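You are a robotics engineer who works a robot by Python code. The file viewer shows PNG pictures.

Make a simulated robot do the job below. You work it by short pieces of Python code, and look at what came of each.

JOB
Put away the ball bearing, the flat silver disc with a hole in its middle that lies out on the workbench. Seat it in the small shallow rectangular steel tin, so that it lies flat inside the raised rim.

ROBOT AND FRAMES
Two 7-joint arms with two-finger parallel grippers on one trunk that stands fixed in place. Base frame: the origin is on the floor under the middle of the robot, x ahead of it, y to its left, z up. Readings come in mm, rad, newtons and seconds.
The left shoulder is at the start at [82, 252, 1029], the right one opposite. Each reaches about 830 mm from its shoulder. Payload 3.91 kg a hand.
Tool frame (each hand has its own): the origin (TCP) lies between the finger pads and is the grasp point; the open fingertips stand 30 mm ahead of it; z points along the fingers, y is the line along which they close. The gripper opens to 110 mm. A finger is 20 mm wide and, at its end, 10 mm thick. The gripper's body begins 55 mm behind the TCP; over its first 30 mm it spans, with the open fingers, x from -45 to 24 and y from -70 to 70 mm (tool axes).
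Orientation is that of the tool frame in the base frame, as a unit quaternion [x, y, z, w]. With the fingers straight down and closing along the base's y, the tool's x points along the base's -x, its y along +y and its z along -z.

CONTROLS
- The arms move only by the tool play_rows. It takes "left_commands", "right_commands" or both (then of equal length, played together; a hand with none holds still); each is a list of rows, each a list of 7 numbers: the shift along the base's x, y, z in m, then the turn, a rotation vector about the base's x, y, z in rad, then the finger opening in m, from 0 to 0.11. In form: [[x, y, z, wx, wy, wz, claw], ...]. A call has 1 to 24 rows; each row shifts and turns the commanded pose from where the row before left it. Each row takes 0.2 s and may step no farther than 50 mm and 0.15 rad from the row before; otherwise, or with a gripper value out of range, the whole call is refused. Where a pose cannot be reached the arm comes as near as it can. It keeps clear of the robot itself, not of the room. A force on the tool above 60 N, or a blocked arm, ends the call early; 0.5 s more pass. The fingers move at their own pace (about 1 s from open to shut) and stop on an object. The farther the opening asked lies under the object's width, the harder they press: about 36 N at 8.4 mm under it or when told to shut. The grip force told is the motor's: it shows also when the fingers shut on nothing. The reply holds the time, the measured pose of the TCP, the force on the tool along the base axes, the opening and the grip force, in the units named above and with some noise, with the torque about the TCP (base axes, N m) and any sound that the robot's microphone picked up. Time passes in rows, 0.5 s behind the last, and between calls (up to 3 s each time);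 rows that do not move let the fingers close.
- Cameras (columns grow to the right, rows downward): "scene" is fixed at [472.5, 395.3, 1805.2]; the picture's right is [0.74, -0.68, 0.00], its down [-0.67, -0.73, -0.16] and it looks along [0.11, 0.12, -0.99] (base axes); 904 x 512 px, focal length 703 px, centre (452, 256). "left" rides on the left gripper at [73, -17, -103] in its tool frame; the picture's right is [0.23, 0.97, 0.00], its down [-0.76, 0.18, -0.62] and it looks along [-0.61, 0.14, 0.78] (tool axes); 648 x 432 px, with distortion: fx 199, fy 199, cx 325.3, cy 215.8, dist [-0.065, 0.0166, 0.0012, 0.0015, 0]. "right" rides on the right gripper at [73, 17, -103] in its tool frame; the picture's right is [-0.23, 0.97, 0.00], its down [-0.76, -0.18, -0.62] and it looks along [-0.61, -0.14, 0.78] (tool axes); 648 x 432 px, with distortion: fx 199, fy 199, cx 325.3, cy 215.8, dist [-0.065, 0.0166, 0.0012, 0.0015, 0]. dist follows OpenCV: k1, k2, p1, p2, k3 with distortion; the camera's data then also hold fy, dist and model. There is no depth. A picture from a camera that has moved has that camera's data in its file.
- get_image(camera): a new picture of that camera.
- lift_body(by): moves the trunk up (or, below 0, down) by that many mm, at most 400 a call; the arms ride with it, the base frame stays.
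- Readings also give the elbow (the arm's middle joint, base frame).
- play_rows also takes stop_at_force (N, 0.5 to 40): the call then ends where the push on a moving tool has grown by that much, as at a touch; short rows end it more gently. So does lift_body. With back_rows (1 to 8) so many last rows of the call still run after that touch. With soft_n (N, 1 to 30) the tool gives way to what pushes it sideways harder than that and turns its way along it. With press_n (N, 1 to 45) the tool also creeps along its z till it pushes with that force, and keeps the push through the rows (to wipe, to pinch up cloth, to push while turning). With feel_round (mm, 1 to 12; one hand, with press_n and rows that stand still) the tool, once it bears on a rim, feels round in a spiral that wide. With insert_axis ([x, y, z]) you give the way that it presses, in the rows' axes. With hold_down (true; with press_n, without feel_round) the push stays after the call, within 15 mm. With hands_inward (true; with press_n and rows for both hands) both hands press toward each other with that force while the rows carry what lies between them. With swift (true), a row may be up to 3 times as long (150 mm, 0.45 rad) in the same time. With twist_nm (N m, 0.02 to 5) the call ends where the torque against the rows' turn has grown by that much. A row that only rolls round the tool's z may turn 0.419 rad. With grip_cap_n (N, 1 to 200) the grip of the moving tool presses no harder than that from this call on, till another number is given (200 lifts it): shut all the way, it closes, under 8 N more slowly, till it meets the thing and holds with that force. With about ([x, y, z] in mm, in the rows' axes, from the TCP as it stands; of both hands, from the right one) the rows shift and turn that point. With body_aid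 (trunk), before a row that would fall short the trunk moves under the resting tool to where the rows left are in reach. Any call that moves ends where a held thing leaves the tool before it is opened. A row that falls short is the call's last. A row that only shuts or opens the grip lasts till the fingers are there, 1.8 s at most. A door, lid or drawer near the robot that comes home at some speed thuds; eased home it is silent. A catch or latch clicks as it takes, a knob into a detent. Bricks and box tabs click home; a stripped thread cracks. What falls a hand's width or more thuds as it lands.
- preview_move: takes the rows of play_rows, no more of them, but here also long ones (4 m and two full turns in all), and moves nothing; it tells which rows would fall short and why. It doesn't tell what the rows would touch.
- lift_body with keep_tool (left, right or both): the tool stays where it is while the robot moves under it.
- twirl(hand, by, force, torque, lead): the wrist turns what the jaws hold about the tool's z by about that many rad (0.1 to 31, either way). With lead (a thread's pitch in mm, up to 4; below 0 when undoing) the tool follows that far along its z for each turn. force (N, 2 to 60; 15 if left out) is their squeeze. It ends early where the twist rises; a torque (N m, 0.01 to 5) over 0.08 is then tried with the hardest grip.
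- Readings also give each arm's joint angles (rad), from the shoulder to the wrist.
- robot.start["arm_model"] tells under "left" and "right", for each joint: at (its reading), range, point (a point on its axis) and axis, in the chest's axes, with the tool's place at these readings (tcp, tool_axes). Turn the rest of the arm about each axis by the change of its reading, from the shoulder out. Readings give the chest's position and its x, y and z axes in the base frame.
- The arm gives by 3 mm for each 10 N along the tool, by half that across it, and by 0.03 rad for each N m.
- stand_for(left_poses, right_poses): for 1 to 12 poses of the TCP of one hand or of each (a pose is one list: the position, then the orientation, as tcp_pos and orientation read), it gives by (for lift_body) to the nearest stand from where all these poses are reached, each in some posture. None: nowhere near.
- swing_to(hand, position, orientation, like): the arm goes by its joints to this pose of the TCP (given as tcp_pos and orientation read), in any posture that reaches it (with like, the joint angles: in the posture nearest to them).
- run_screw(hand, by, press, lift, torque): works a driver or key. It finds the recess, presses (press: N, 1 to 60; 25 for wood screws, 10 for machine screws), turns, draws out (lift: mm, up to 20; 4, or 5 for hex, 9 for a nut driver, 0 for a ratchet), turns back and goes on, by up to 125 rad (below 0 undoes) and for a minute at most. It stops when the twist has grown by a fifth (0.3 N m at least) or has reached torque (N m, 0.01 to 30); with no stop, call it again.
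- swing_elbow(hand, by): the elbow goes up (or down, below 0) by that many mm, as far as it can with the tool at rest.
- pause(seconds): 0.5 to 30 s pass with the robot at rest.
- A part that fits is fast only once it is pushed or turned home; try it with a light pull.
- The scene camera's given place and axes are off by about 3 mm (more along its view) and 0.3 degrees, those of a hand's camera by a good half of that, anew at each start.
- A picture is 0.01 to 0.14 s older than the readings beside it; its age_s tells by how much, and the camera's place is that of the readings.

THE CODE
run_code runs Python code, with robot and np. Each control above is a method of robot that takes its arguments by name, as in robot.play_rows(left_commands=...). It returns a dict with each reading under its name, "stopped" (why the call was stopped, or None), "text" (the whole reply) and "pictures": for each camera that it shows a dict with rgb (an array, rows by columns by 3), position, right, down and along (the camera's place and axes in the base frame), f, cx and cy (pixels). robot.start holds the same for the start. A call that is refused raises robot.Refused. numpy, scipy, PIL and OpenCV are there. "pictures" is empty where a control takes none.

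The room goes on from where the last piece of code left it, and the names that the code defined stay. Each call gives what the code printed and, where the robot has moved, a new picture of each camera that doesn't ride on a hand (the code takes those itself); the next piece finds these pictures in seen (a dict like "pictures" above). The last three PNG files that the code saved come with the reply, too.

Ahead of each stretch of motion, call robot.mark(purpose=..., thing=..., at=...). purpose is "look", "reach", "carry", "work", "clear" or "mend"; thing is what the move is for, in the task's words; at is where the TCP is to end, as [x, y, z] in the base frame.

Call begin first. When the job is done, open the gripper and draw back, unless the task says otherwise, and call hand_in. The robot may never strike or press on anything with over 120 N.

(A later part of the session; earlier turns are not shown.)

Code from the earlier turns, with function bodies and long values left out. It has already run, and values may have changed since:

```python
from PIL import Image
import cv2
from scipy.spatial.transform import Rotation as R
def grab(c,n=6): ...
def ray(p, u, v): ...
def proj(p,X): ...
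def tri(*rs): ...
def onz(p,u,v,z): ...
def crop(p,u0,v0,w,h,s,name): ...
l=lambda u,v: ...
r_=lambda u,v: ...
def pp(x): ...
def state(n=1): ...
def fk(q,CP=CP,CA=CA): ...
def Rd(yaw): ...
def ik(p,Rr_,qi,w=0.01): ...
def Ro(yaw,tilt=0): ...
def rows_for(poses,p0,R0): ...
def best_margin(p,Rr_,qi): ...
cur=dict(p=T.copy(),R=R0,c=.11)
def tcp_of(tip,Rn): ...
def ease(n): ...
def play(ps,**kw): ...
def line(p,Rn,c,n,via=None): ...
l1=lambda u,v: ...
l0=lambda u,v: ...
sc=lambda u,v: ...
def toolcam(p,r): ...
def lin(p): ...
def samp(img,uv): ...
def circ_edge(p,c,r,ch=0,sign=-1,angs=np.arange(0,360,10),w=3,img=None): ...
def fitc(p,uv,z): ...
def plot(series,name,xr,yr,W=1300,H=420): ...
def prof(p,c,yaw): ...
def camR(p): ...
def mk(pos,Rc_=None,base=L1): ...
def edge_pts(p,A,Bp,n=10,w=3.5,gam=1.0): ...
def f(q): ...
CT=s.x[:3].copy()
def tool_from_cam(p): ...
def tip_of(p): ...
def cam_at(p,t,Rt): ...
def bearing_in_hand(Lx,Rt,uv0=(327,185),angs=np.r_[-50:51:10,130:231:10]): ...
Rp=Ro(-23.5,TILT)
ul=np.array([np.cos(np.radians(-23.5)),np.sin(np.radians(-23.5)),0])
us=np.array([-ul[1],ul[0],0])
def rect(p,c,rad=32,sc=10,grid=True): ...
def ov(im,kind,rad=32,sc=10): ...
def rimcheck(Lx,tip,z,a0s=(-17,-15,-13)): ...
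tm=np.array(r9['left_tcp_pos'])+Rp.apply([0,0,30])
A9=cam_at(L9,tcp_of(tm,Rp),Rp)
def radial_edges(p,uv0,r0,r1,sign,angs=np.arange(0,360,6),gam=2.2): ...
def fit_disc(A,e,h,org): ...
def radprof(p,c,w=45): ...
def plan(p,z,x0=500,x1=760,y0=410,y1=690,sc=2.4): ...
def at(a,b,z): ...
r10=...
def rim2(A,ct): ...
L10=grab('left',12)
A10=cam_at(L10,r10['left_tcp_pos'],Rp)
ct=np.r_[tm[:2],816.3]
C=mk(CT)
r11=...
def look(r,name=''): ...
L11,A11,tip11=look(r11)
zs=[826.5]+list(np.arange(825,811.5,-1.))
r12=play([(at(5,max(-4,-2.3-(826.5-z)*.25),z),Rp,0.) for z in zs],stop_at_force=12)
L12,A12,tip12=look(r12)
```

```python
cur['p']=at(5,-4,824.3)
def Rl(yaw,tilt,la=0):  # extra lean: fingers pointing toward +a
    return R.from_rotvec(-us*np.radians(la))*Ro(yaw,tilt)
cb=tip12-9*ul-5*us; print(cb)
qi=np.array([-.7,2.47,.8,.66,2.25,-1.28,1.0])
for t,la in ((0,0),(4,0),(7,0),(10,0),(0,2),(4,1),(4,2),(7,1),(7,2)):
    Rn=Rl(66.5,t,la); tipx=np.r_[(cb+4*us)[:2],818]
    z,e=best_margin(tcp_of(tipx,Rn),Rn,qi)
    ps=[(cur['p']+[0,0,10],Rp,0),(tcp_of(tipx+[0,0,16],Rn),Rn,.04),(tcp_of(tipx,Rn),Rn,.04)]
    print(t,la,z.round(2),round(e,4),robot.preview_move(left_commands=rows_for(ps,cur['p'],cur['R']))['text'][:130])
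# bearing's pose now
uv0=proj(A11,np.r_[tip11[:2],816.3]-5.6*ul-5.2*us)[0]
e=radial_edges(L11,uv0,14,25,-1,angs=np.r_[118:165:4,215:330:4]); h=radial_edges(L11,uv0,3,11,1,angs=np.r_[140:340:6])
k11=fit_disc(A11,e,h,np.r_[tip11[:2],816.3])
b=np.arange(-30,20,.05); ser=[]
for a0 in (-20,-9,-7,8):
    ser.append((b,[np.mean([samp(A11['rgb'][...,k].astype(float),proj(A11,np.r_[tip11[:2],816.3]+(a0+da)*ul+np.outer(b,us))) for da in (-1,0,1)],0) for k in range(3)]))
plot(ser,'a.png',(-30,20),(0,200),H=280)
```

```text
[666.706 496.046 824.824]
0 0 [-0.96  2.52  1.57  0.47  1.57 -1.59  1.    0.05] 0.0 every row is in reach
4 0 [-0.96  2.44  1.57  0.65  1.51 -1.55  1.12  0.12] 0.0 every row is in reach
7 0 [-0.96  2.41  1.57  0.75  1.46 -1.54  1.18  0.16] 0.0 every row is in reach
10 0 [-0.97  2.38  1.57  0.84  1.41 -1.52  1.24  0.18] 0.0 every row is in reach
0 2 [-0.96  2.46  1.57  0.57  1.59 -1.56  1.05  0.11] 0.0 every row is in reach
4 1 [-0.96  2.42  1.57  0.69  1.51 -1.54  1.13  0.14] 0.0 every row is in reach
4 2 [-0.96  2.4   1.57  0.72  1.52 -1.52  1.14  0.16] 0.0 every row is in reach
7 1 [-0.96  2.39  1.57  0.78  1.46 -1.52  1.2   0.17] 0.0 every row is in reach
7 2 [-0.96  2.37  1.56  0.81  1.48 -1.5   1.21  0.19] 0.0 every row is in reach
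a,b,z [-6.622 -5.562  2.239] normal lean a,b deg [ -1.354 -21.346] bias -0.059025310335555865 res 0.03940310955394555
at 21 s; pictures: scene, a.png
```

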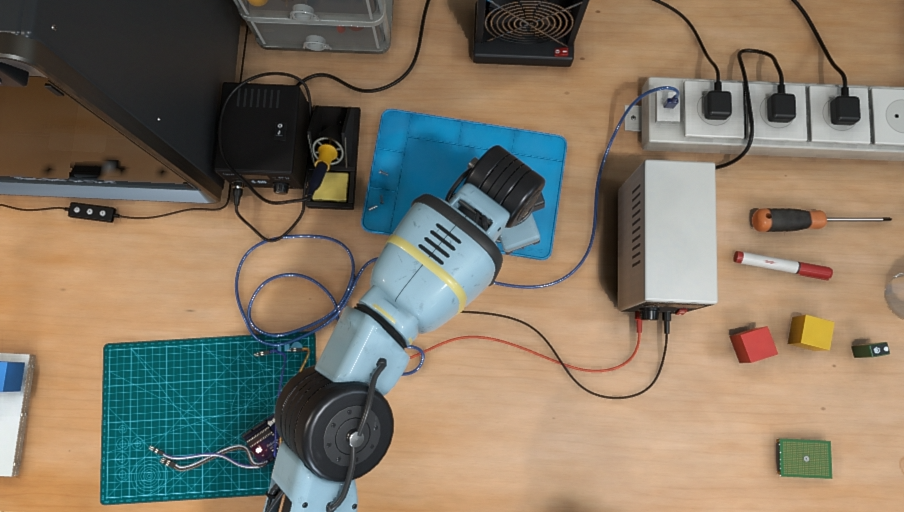

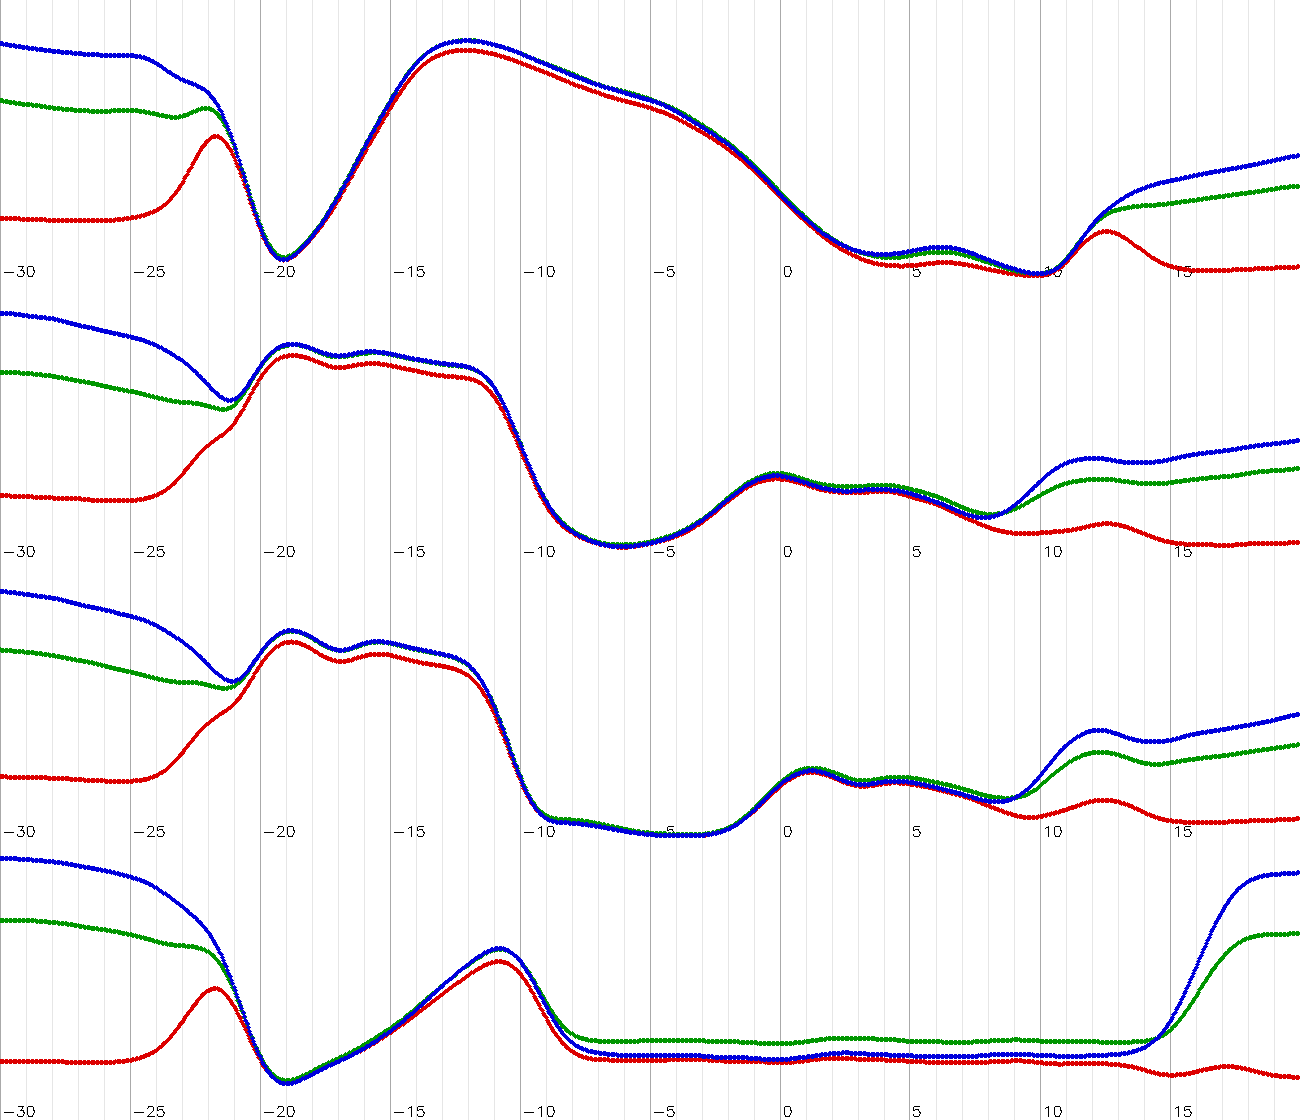

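```python
Rq=Ro(66.5,4); t0=cur['p']+Rp.apply([0,0,30]); t1=np.r_[(np.array([668.3,494.8,0])+3*us)[:2],827]
ps=[(cur['p']+[0,0,4],Rp,0.)]; t0=t0+[0,0,4]
for s_ in ease(16):
    Rn=Ro(-23.5+90*s_,7-3*s_); tp=t0+(t1-t0)*s_+[0,0,4*np.sin(np.pi*s_**.6)]
    ps.append((tcp_of(tp,Rn),Rn,.042 if s_>.1 else 0.))
robot.mark(purpose='mend',thing='ball bearing',at=[float(x) for x in ps[-1][0]])
r13=play(ps)
def look(r,Rn,zr=816.3):
    Lx=grab('left',12); t=np.array(r['left_tcp_pos']); A=cam_at(Lx,t,Rn); tip=t+Rn.apply([0,0,30]); ct=np.r_[tip[:2],zr]
    im=(255*(rect(A,ct,rad=36,sc=15)/255.)**.75).astype(np.uint8)
    for k in range(-35,36,5):
        x=(36+k)*15; cv2.line(im,(x,0),(x,14),(255,255,0),1); cv2.putText(im,str(k),(x-10,28),0,.45,(255,255,0)); cv2.line(im,(0,x),(14,x),(255,255,0),1); cv2.putText(im,str(k),(16,x+4),0,.45,(255,255,0))
    Image.fromarray(im).save('a.png'); crop(Lx,278,132,100,85,11,'b.png'); print('tip',tip); return Lx,A,tip
L13,A13,tip13=look(r13,Rq)
```

```text
t: 24.6
left_tcp_pos: [669.5, 496.0, 858.1]
left_orientation: [-0.548, 0.836, 0.019, 0.03]
left_ft_force: [-0.5, 0.0, -0.6]
left_torque: [0.0, 0.01, 0.0]
left_finger_gap: 41.4
left_grip_force: 0.1
left_joint angles: [-0.677, 2.55, 0.679, 0.649, 2.243, -1.335, 1.044]
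left_elbow: [362.0, 419.8, 1087.4]
left joints allow a turn about the tool's z of: [4.014, -1.92]
trunk travel left (down, up): [-288.0, 227.0]
chest position: [66.2, 0.7, 1038.2]
chest axes: [[0.8266, 0.0, -0.5628], [0.0, 1.0, 0.0], [0.5628, 0.0, 0.8266]] 
stopped None
cmd [668.662 495.632 856.927] rot err deg [ 0.038 -0.086 -0.012]
tip [670.334 497.919 828.173]
at 25 s; pictures: scene, a.png, b.png
```

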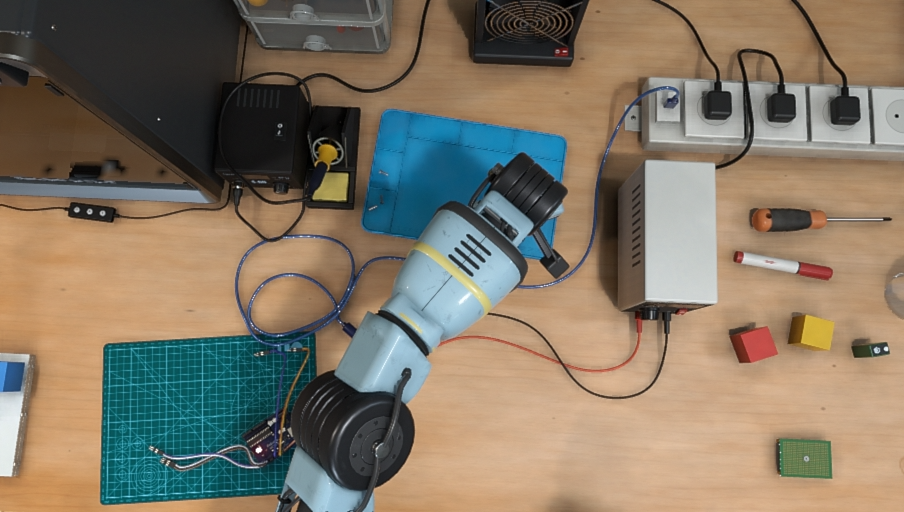

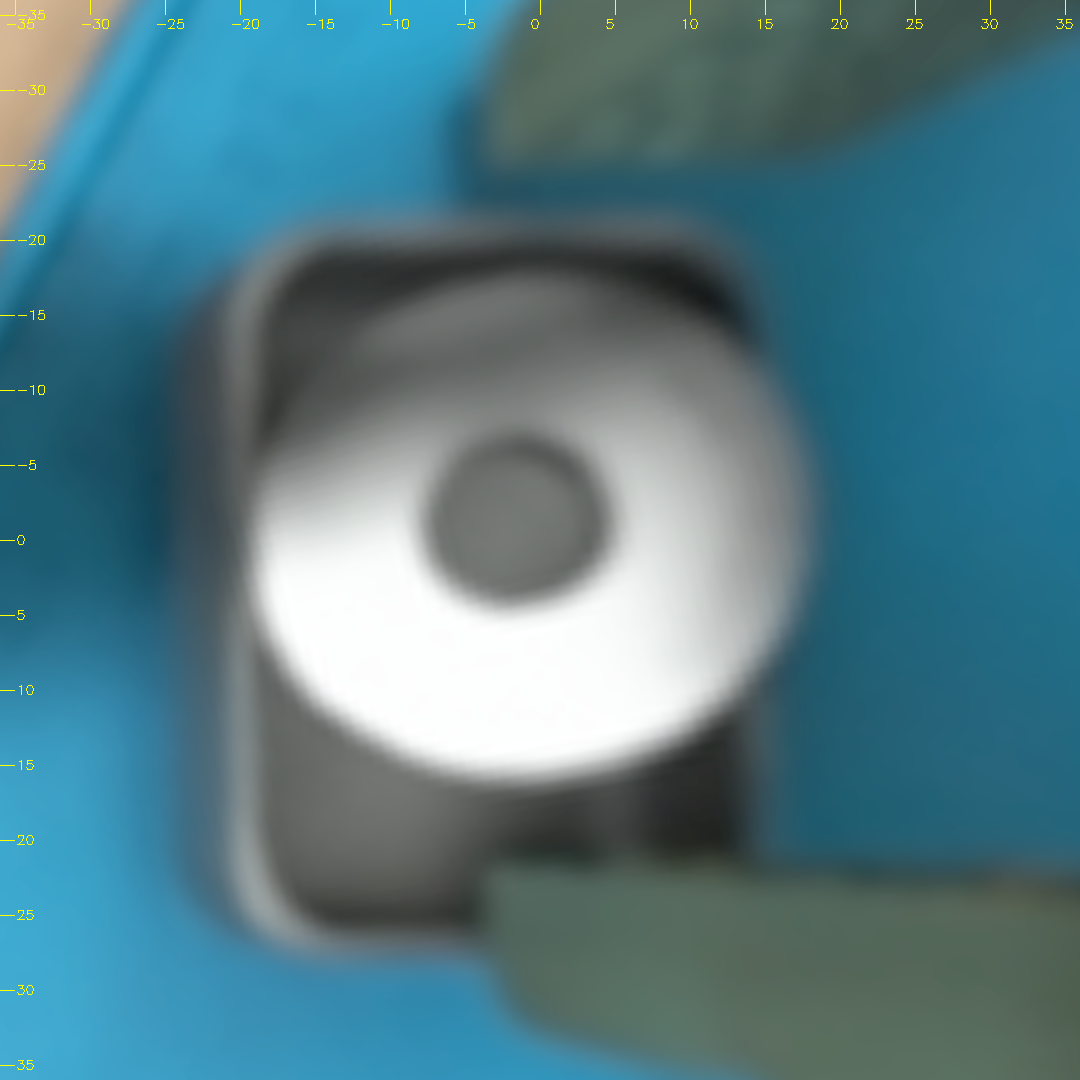

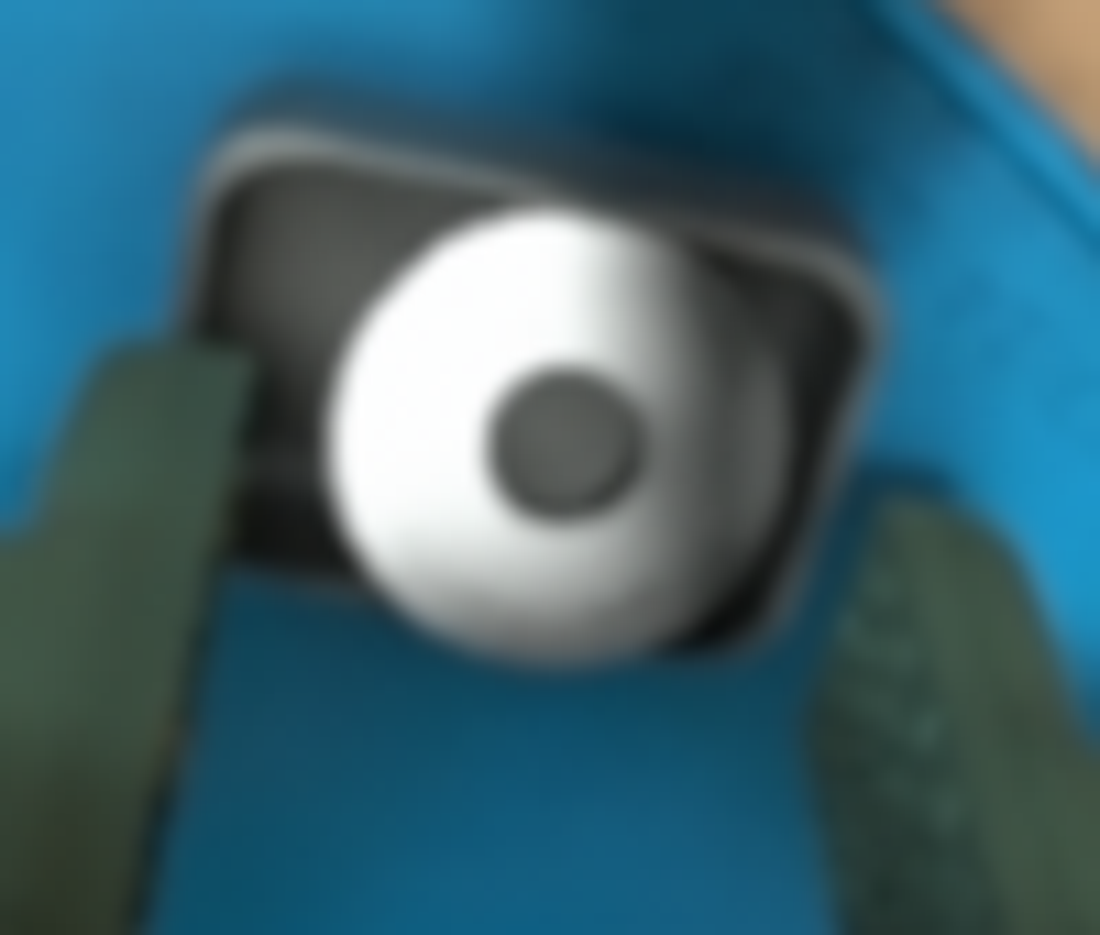

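```python
t2=t1-1.0*ul-1.2*us
ps=[(tcp_of(np.r_[(t1+(t2-t1)*min(1,(i+1)/3))[:2],z],Rq),Rq,.038) for i,z in enumerate([824.5,821.5,819,817.5,816.7,816,815.3,814.6,814])]
print(robot.preview_move(left_commands=rows_for(ps,cur['p'],cur['R']))['text'])
robot.mark(purpose='mend',thing='ball bearing',at=[float(x) for x in ps[-1][0]])
r14=play(ps,stop_at_force=2.2)
L14,A14,tip14=look(r14,Rq,815.2)
```

```text
every row is in reach
t: 26.9
left_tcp_pos: [668.2, 495.0, 847.2]
left_orientation: [-0.547, 0.836, 0.02, 0.03]
left_ft_force: [-0.3, -0.6, 1.4]
left_torque: [0.01, 0.0, 0.0]
left_finger_gap: 37.6
left_grip_force: 0.0
left_joint angles: [-0.684, 2.541, 0.679, 0.679, 2.236, -1.309, 1.056]
left_elbow: [364.0, 422.9, 1088.4]
left joints allow a turn about the tool's z of: [4.014, -1.92]
trunk travel left (down, up): [-288.0, 227.0]
chest position: [66.1, 0.7, 1038.2]
chest axes: [[0.8266, 0.0, -0.5628], [0.0, 1.0, 0.0], [0.5628, 0.0, 0.8266]]
stopped in row 9 (left hand): the force on the tool changed by as much as was asked; the commanded pose now lies on the row's line, as far along as the tool got 
stopped stopped in row 9 (left hand): the force on the tool changed by as much as was asked; the commanded pose now lies on the row's line, as far along as the tool got
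cmd [667.266 494.93  843.927] rot err deg [ 0.137 -0.021 -0.105]
tip [669.034 496.919 817.273]
at 27 s; pictures: scene, a.png, b.png
```

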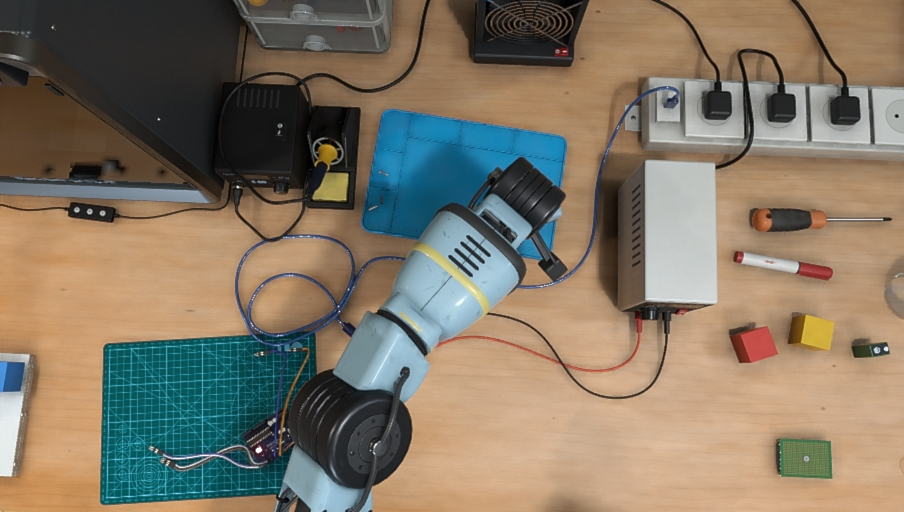

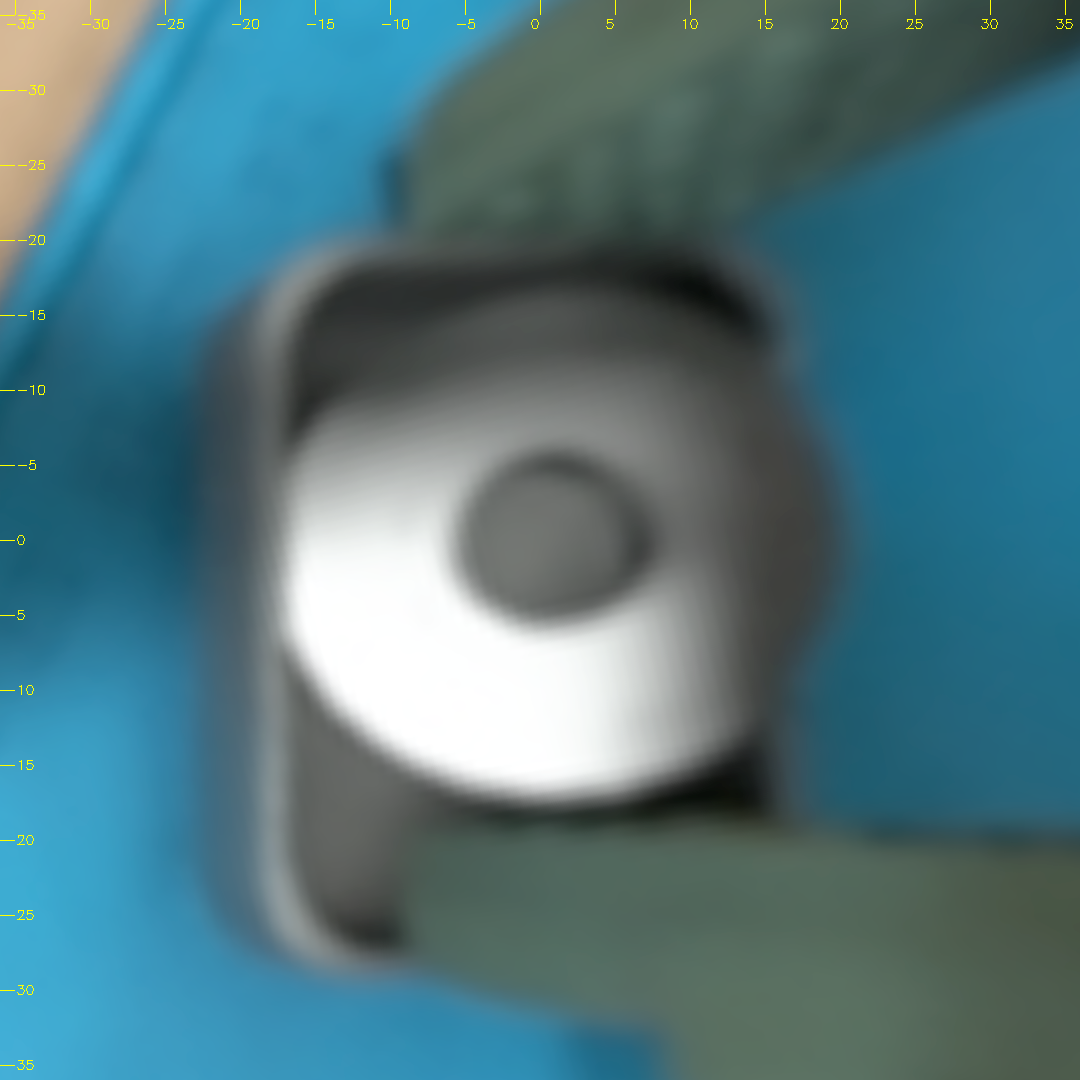

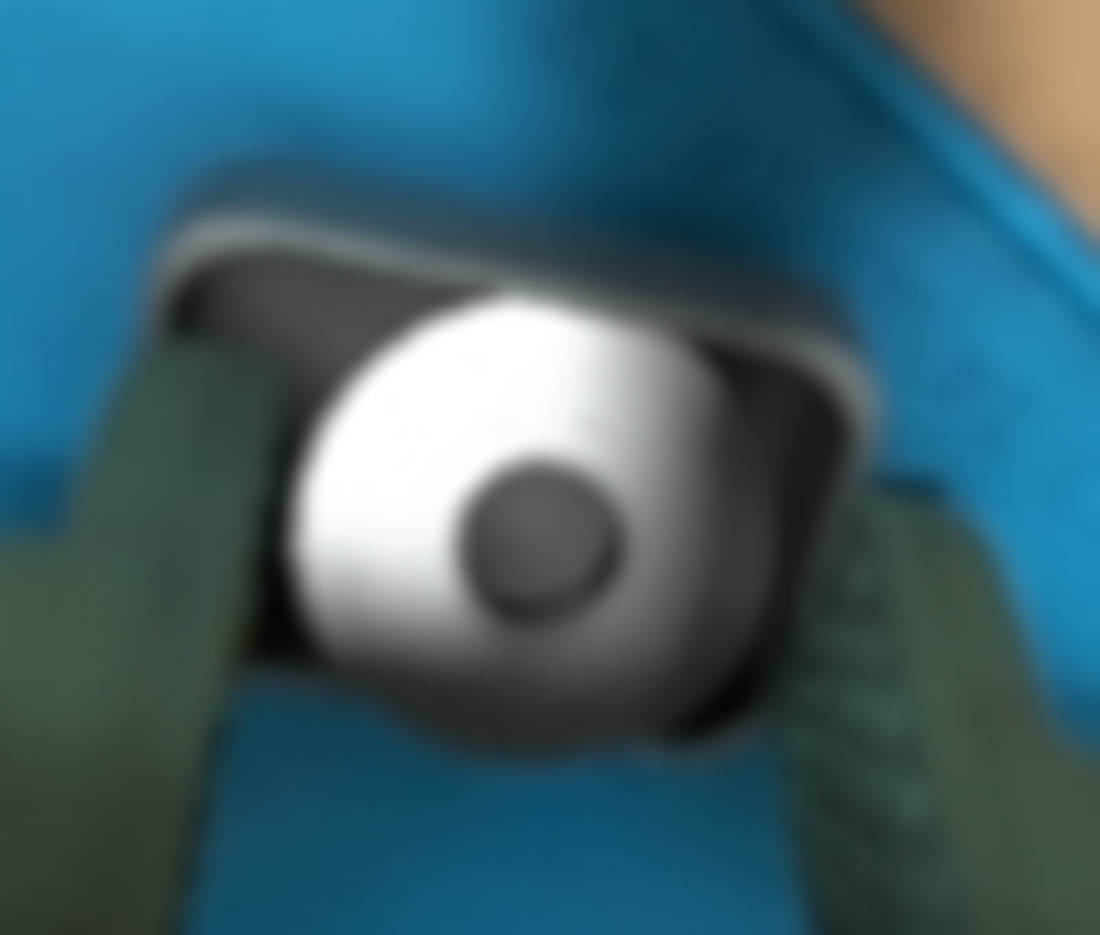

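```python
t3=np.r_[t2[:2],816.8]; cur['p']=tcp_of(t3,Rq)
robot.mark(purpose='mend',thing='ball bearing',at=[float(x) for x in cur['p']])
r15=play([(cur['p'],Rq,.02)],grip_cap_n=11)
L15,A15,tip15=look(r15,Rq,816.6)
```

```text
t: 28.1
left_tcp_pos: [668.0, 495.0, 847.3]
left_orientation: [-0.547, 0.836, 0.02, 0.03]
left_ft_force: [0.7, 0.3, 0.1]
left_mean force: [-0.25, 0.09, 0.28]
left_torque: [0.0, -0.04, 0.01]
left_finger_gap: 28.9
left_grip_force: 10.3
left_joint angles: [-0.684, 2.541, 0.677, 0.681, 2.236, -1.311, 1.056]
left_elbow: [364.0, 422.9, 1088.4]
left joints allow a turn about the tool's z of: [4.014, -1.92]
trunk travel left (down, up): [-288.0, 227.0]
chest position: [66.2, 0.7, 1038.2]
chest axes: [[0.8266, 0.0, -0.5628], [0.0, 1.0, 0.0], [0.5628, 0.0, 0.8266]] 
stopped None
cmd [667.266 494.93  846.727] rot err deg [ 0.137 -0.021 -0.105]
tip [668.834 496.919 817.373]
at 28 s; pictures: scene, a.png, b.png
```

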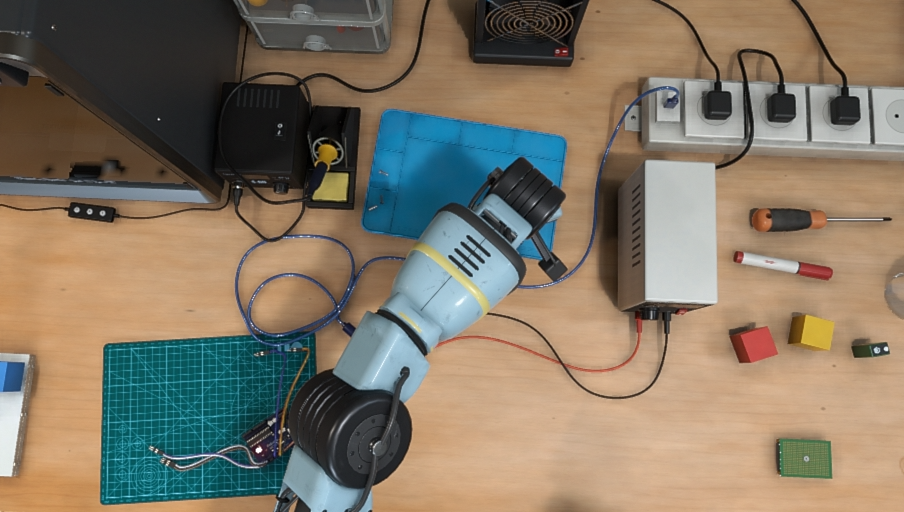

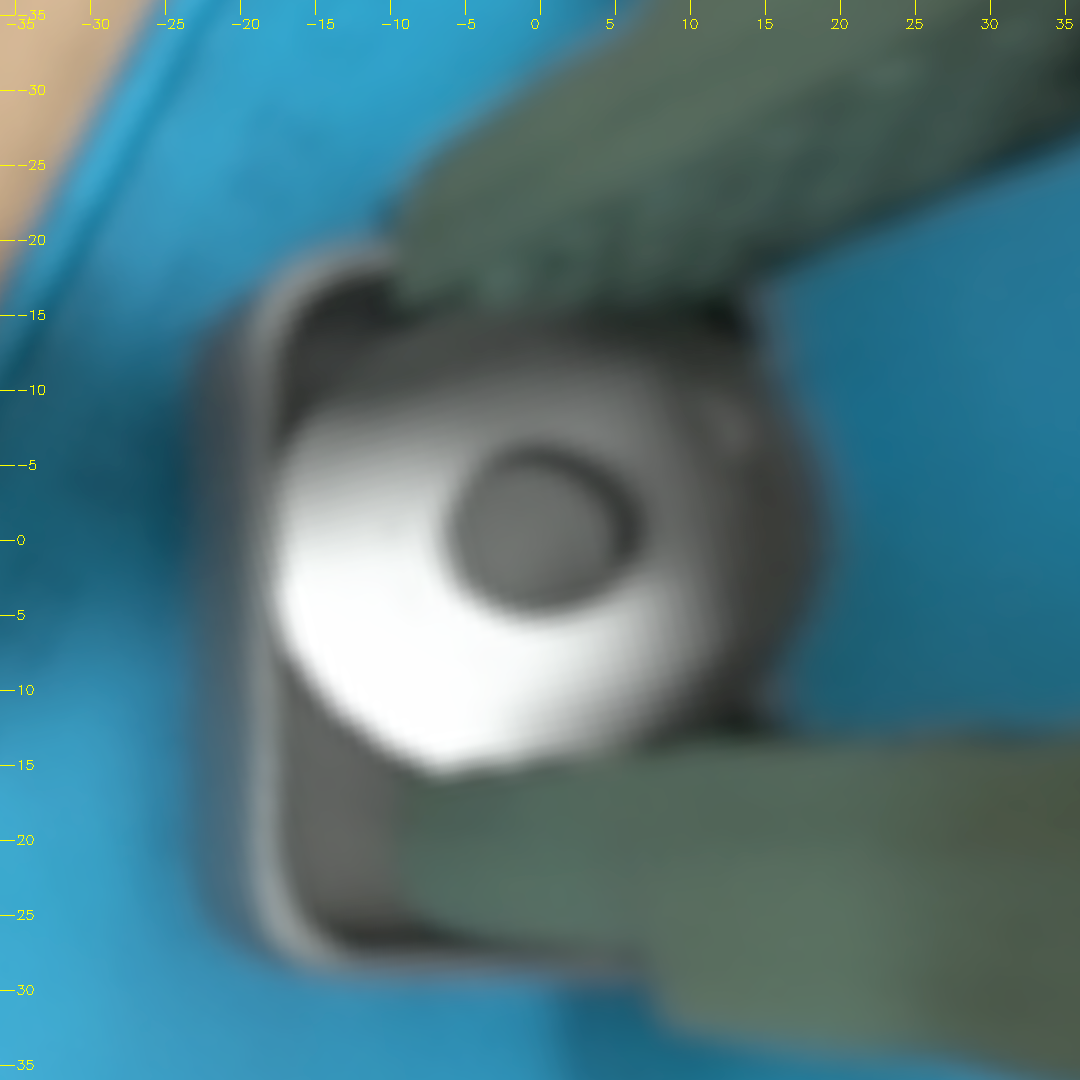

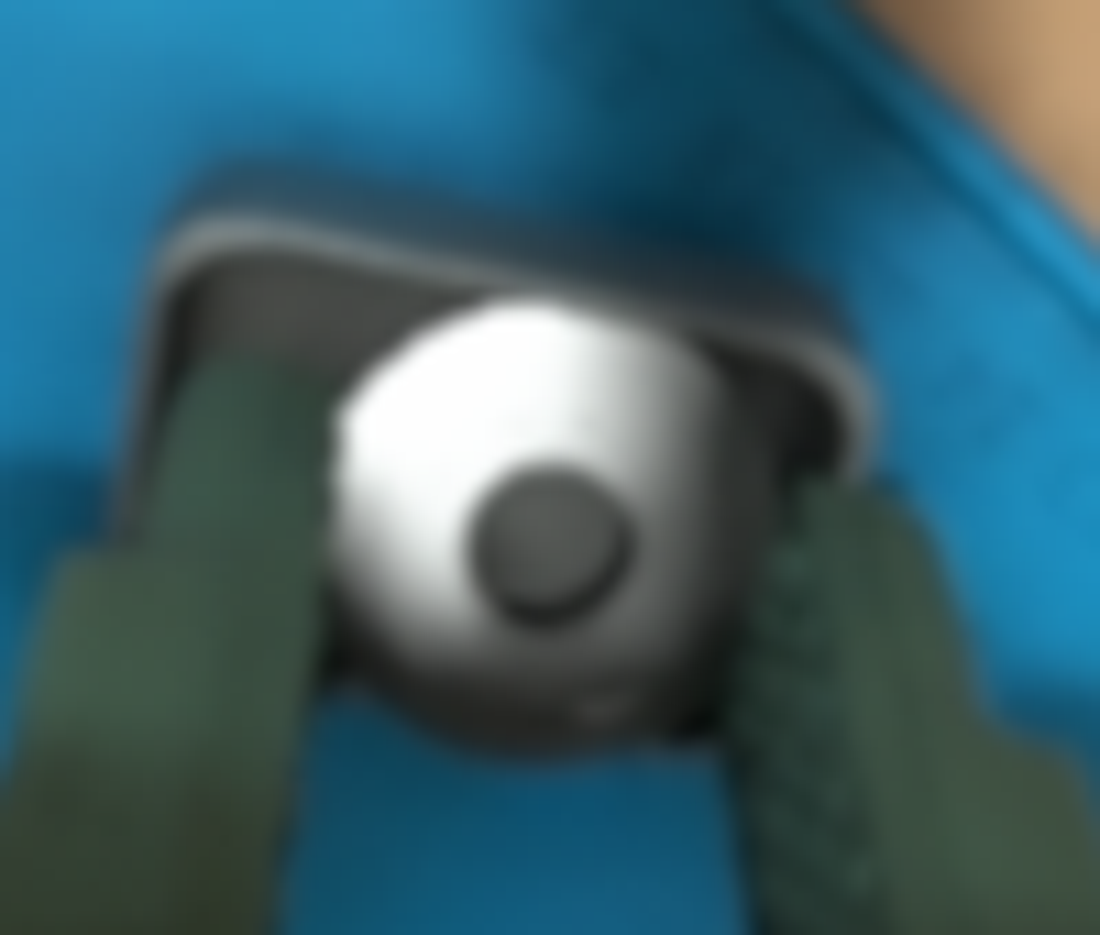

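```python
t4=np.r_[(t3+.8*us)[:2],832]
robot.mark(purpose='mend',thing='ball bearing',at=[float(x) for x in tcp_of(t4,Rq)])
r16=play(line(tcp_of(t4,Rq),Rq,.02,6))
L16,A16,tip16=look(r16,Rq,816.6)
```

```text
t: 29.6
left_tcp_pos: [669.1, 496.1, 863.4]
left_orientation: [-0.547, 0.836, 0.02, 0.03]
left_ft_force: [-0.3, -0.2, 0.4]
left_torque: [0.0, -0.02, -0.01]
left_finger_gap: 28.9
left_grip_force: 10.5
left_joint angles: [-0.675, 2.532, 0.742, 0.661, 2.18, -1.36, 1.058]
left_elbow: [358.9, 424.6, 1089.2]
left joints allow a turn about the tool's z of: [4.014, -1.92]
trunk travel left (down, up): [-288.0, 227.0]
chest position: [66.3, 0.3, 1036.5]
chest axes: [[0.8258, 0.0, -0.5639], [0.0, 1.0, 0.0], [0.5639, 0.0, 0.8258]] 
stopped None
cmd [667.585 495.664 861.927] rot err deg [ 0.137 -0.021 -0.105]
tip [669.934 498.019 833.473]
at 30 s; pictures: scene, a.png, b.png
```

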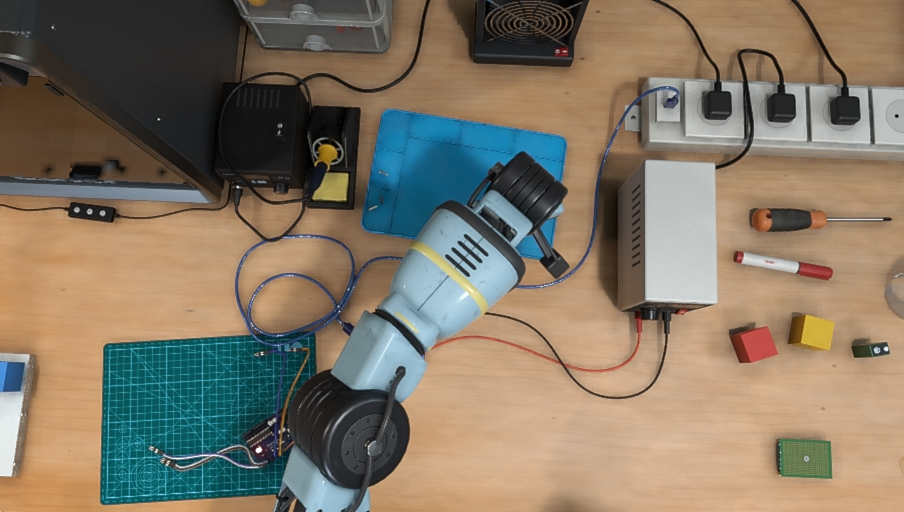

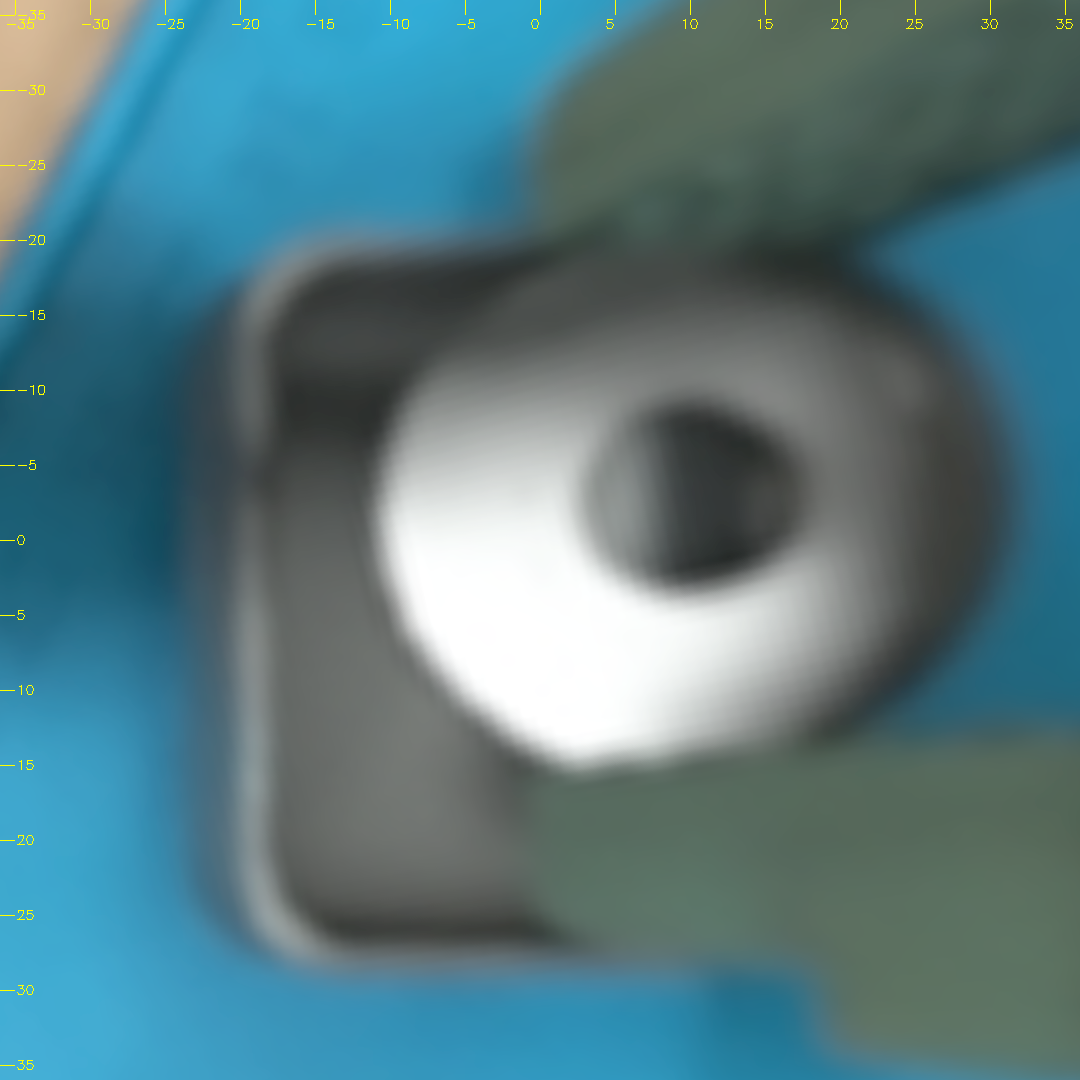

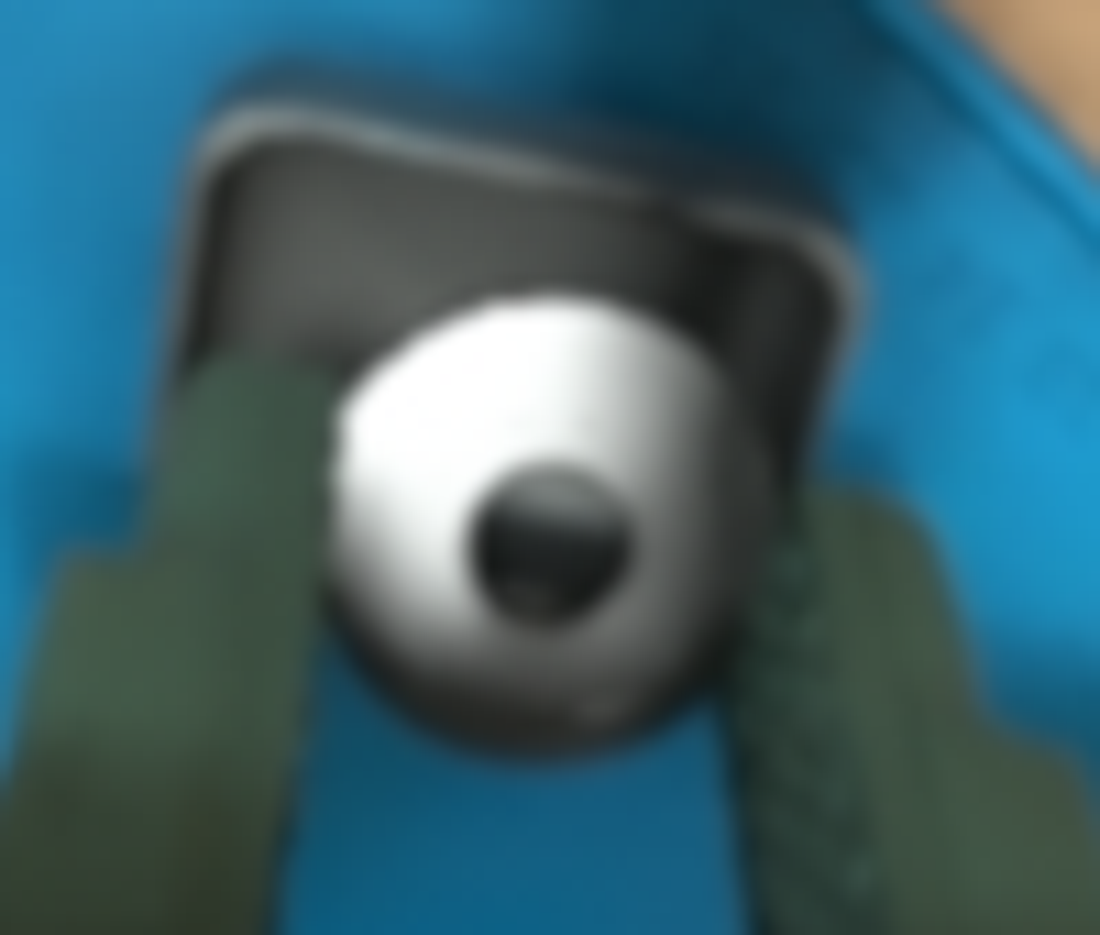

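```python
Rs=Ro(-23.2,4.5); t5=np.array([672.6,494.7,827.5])
ps=[]
for s_ in ease(16):
    Rn=Ro(66.5-89.7*s_,4+.5*s_); tp=t4+(t5-t4)*[s_,s_,s_**3]
    ps.append((tcp_of(tp,Rn),Rn,.02))
pv=robot.preview_move(left_commands=rows_for(ps+[(ps[-1][0]-[0,0,12],Rs,.02)],cur['p'],cur['R']))['text']; print(pv)
if 'every row' in pv:
    robot.mark(purpose='mend',thing='ball bearing',at=[float(x) for x in ps[-1][0]])
    r17=play(ps)
    L17,A17,tip17=look(r17,Rs,816.6)
    rim2(A17,np.r_[tip17[:2],816.6])
    uv0=(278+551/11-.5,132+548/11-.5)
    e=radial_edges(L17,uv0,16,26,-1,angs=np.r_[60:145:4,225:320:4]); h=radial_edges(L17,uv0,4,11,1)
    k17=fit_disc(A17,e,h,tip17)
```

```text
every row is in reach
t: 33.1
left_tcp_pos: [670.4, 495.2, 857.2]
left_orientation: [0.203, 0.979, -0.007, 0.037]
left_ft_force: [0.4, -0.6, -0.9]
left_torque: [0.04, -0.02, 0.01]
left_finger_gap: 28.9
left_grip_force: 10.1
left_joint angles: [-0.742, 2.477, 0.944, 0.637, 2.107, -1.381, -0.531]
left_elbow: [356.9, 438.6, 1072.6]
left joints allow a turn about the tool's z of: [2.443, -3.491]
trunk travel left (down, up): [-288.0, 227.0]
chest position: [66.3, 0.3, 1036.5]
chest axes: [[0.8258, 0.0, -0.564], [0.0, 1.0, 0.0], [0.564, 0.0, 0.8258]] 
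stopped None
cmd [670.437 495.627 857.408] rot err deg [ 0.143  0.142 -0.226]
tip [672.563 494.273 827.292]
-16 mid -0.32 width 33.85
-14 mid -0.35 width 33.90
-12 mid -0.42 width 34.15
-10 mid -0.67 width 34.55
near [np.float64(-25.1), np.float64(-25.3)]
code26:6: RuntimeWarning: invalid value encountered in divide
  wt=np.clip(g-.6*g.max(),0,None)*(abs(np.arange(len(g))-i)<40); out.append((U*wt[:,None]).sum(0)/wt.sum())
Traceback (most recent call last):
  File "code38", line 14, in <module>
    k17=fit_disc(A17,e,h,tip17)
  File "code26", line 15, in fit_disc
    s=least_squares(f,[0,0,0,0,-.1,0],loss='soft_l1',f_scale=.15); k=s.x
ValueError: Residuals are not finite in the initial point.
at 33 s; pictures: scene, a.png, b.png
```

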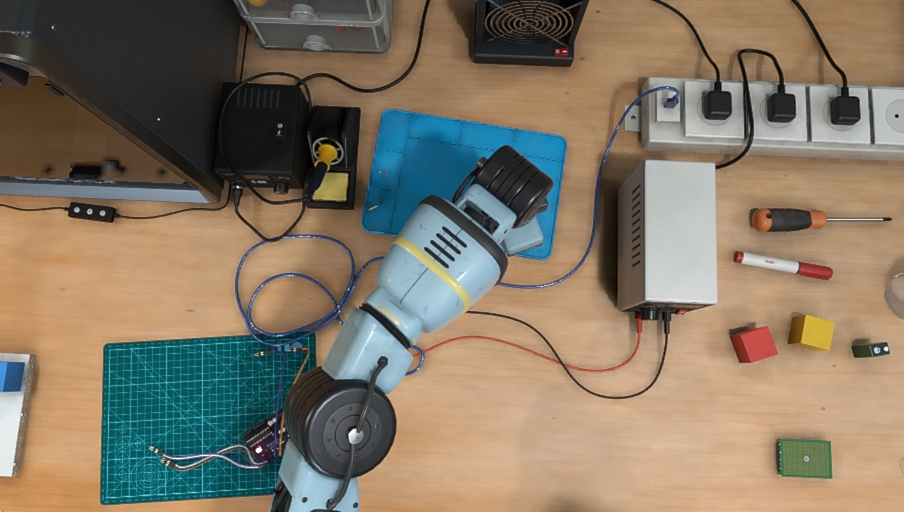

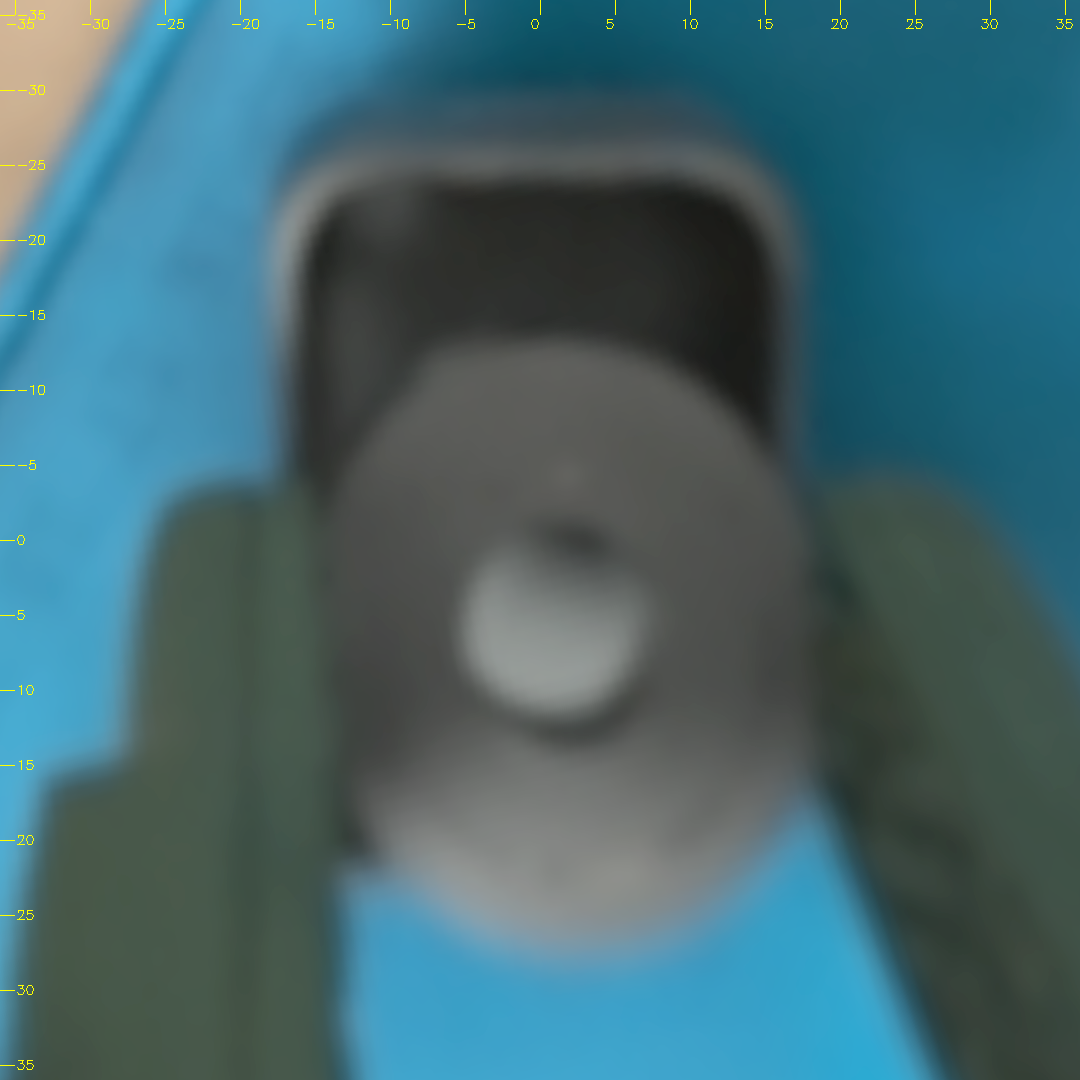

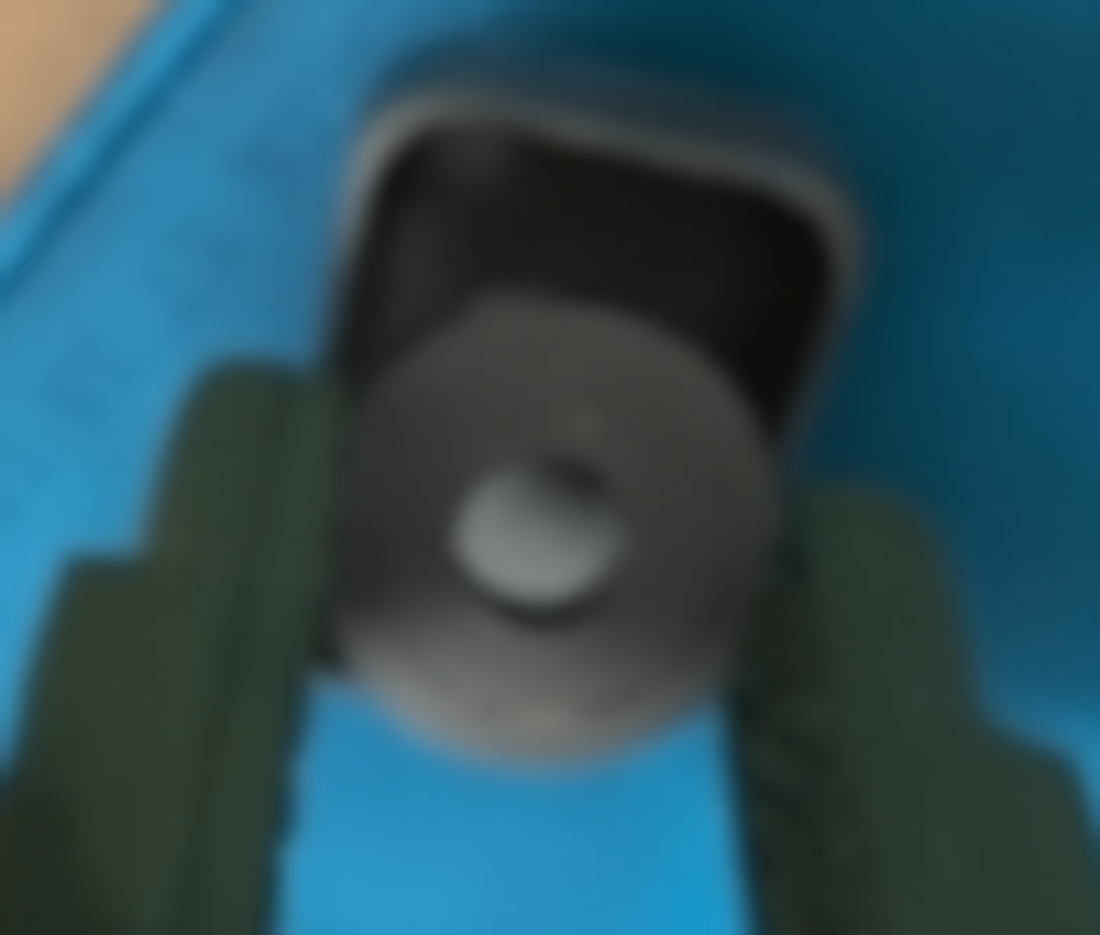

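```python
ok=lambda x:x[np.isfinite(x).all(1)]
uv0=(278+551/11-.5,132+548/11-.5)
for Lx,Ax,tp in ((L15,A15,tip15),(L16,A16,tip16)):
    e=ok(radial_edges(Lx,uv0,16,26,-1,angs=np.r_[60:135:4,225:315:4] if Lx is L16 else np.r_[60:135:4,220:255:4,295:315:4])); h=ok(radial_edges(Lx,uv0,6,10,1))
    fit_disc(Ax,e,h,tp)
uv0=(278+565/11-.5,132+442/11-.5)
e=ok(radial_edges(L13,uv0,16,25,-1,angs=np.r_[-30:245:4])); h=ok(radial_edges(L13,uv0,5,10,1)); fit_disc(A13,e,h,tip13)
uv0=(278+551/11-.5,132+548/11-.5)
e=ok(radial_edges(L17,uv0,16,26,-1,angs=np.r_[50:145:4,270:350:4])); fit_disc(A17,e,ok(radial_edges(L17,uv0,6.5,10,1,angs=np.r_[70:110:6,275:305:6])),tip17)
```

```text
a,b,z [-0.253 -0.468 -0.021] normal lean a,b deg [ -4.04  -26.799] bias -0.021158452380002437 res 0.07297690145781521
a,b,z [-0.197 -0.768  0.356] normal lean a,b deg [ -0.441 -18.885] bias -0.004963343420981196 res 0.06767931987991549
a,b,z [-0.681 -2.944 -9.428] normal lean a,b deg [ -1.027 -14.581] bias -0.03268627968176864 res 0.07409102292460279
a,b,z [-1.88  -0.15   2.223] normal lean a,b deg [-20.404  -0.021] bias 0.15659398226834087 res 0.041132183767810915
at 33 s; pictures: none, as the robot has not moved
```

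```python
t6=t5-.3*us
ps=[(tcp_of(np.r_[t6[:2],z],Rs),Rs,.02) for z in [826.5,825,823.8,822.8,821.8,820.8,819.8,818.8,817.8,816.9,816,815.2]]
robot.mark(purpose='mend',thing='ball bearing',at=[float(x) for x in ps[-1][0]])
r18=play(ps,stop_at_force=4)
L18,A18,tip18=look(r18,Rs,816.6); rim2(A18,np.r_[tip18[:2],816.6])
```

```text
t: 36.3
left_tcp_pos: [671.2, 495.0, 846.8]
left_orientation: [0.202, 0.979, -0.007, 0.035]
left_ft_force: [0.5, -0.6, 0.0]
left_torque: [0.05, 0.01, 0.04]
left_finger_gap: 28.9
left_grip_force: 10.0
left_joint angles: [-0.759, 2.477, 0.946, 0.637, 2.107, -1.363, -0.529]
left_elbow: [355.7, 438.1, 1068.3]
left joints allow a turn about the tool's z of: [2.443, -3.491]
trunk travel left (down, up): [-286.0, 228.0]
chest position: [66.2, 0.3, 1036.5]
chest axes: [[0.8259, 0.0, -0.5639], [0.0, 1.0, 0.0], [0.5639, 0.0, 0.8259]]
stopped in row 12 (left hand): the force on the tool changed by as much as was asked; the commanded pose now lies on the row's line, as far along as the tool got 
stopped stopped in row 12 (left hand): the force on the tool changed by as much as was asked; the commanded pose now lies on the row's line, as far along as the tool got
cmd [670.317 495.352 845.108] rot err deg [ 0.185  0.367 -0.116]
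tip [673.363 494.073 816.892]
-16 mid -0.50 width 33.60
-14 mid -0.50 width 33.60
-12 mid -0.50 width 33.70
-10 mid -1.75 width 36.50
near [np.float64(-25.4), np.float64(-25.35)]
at 36 s; pictures: scene, a.png, b.png
```

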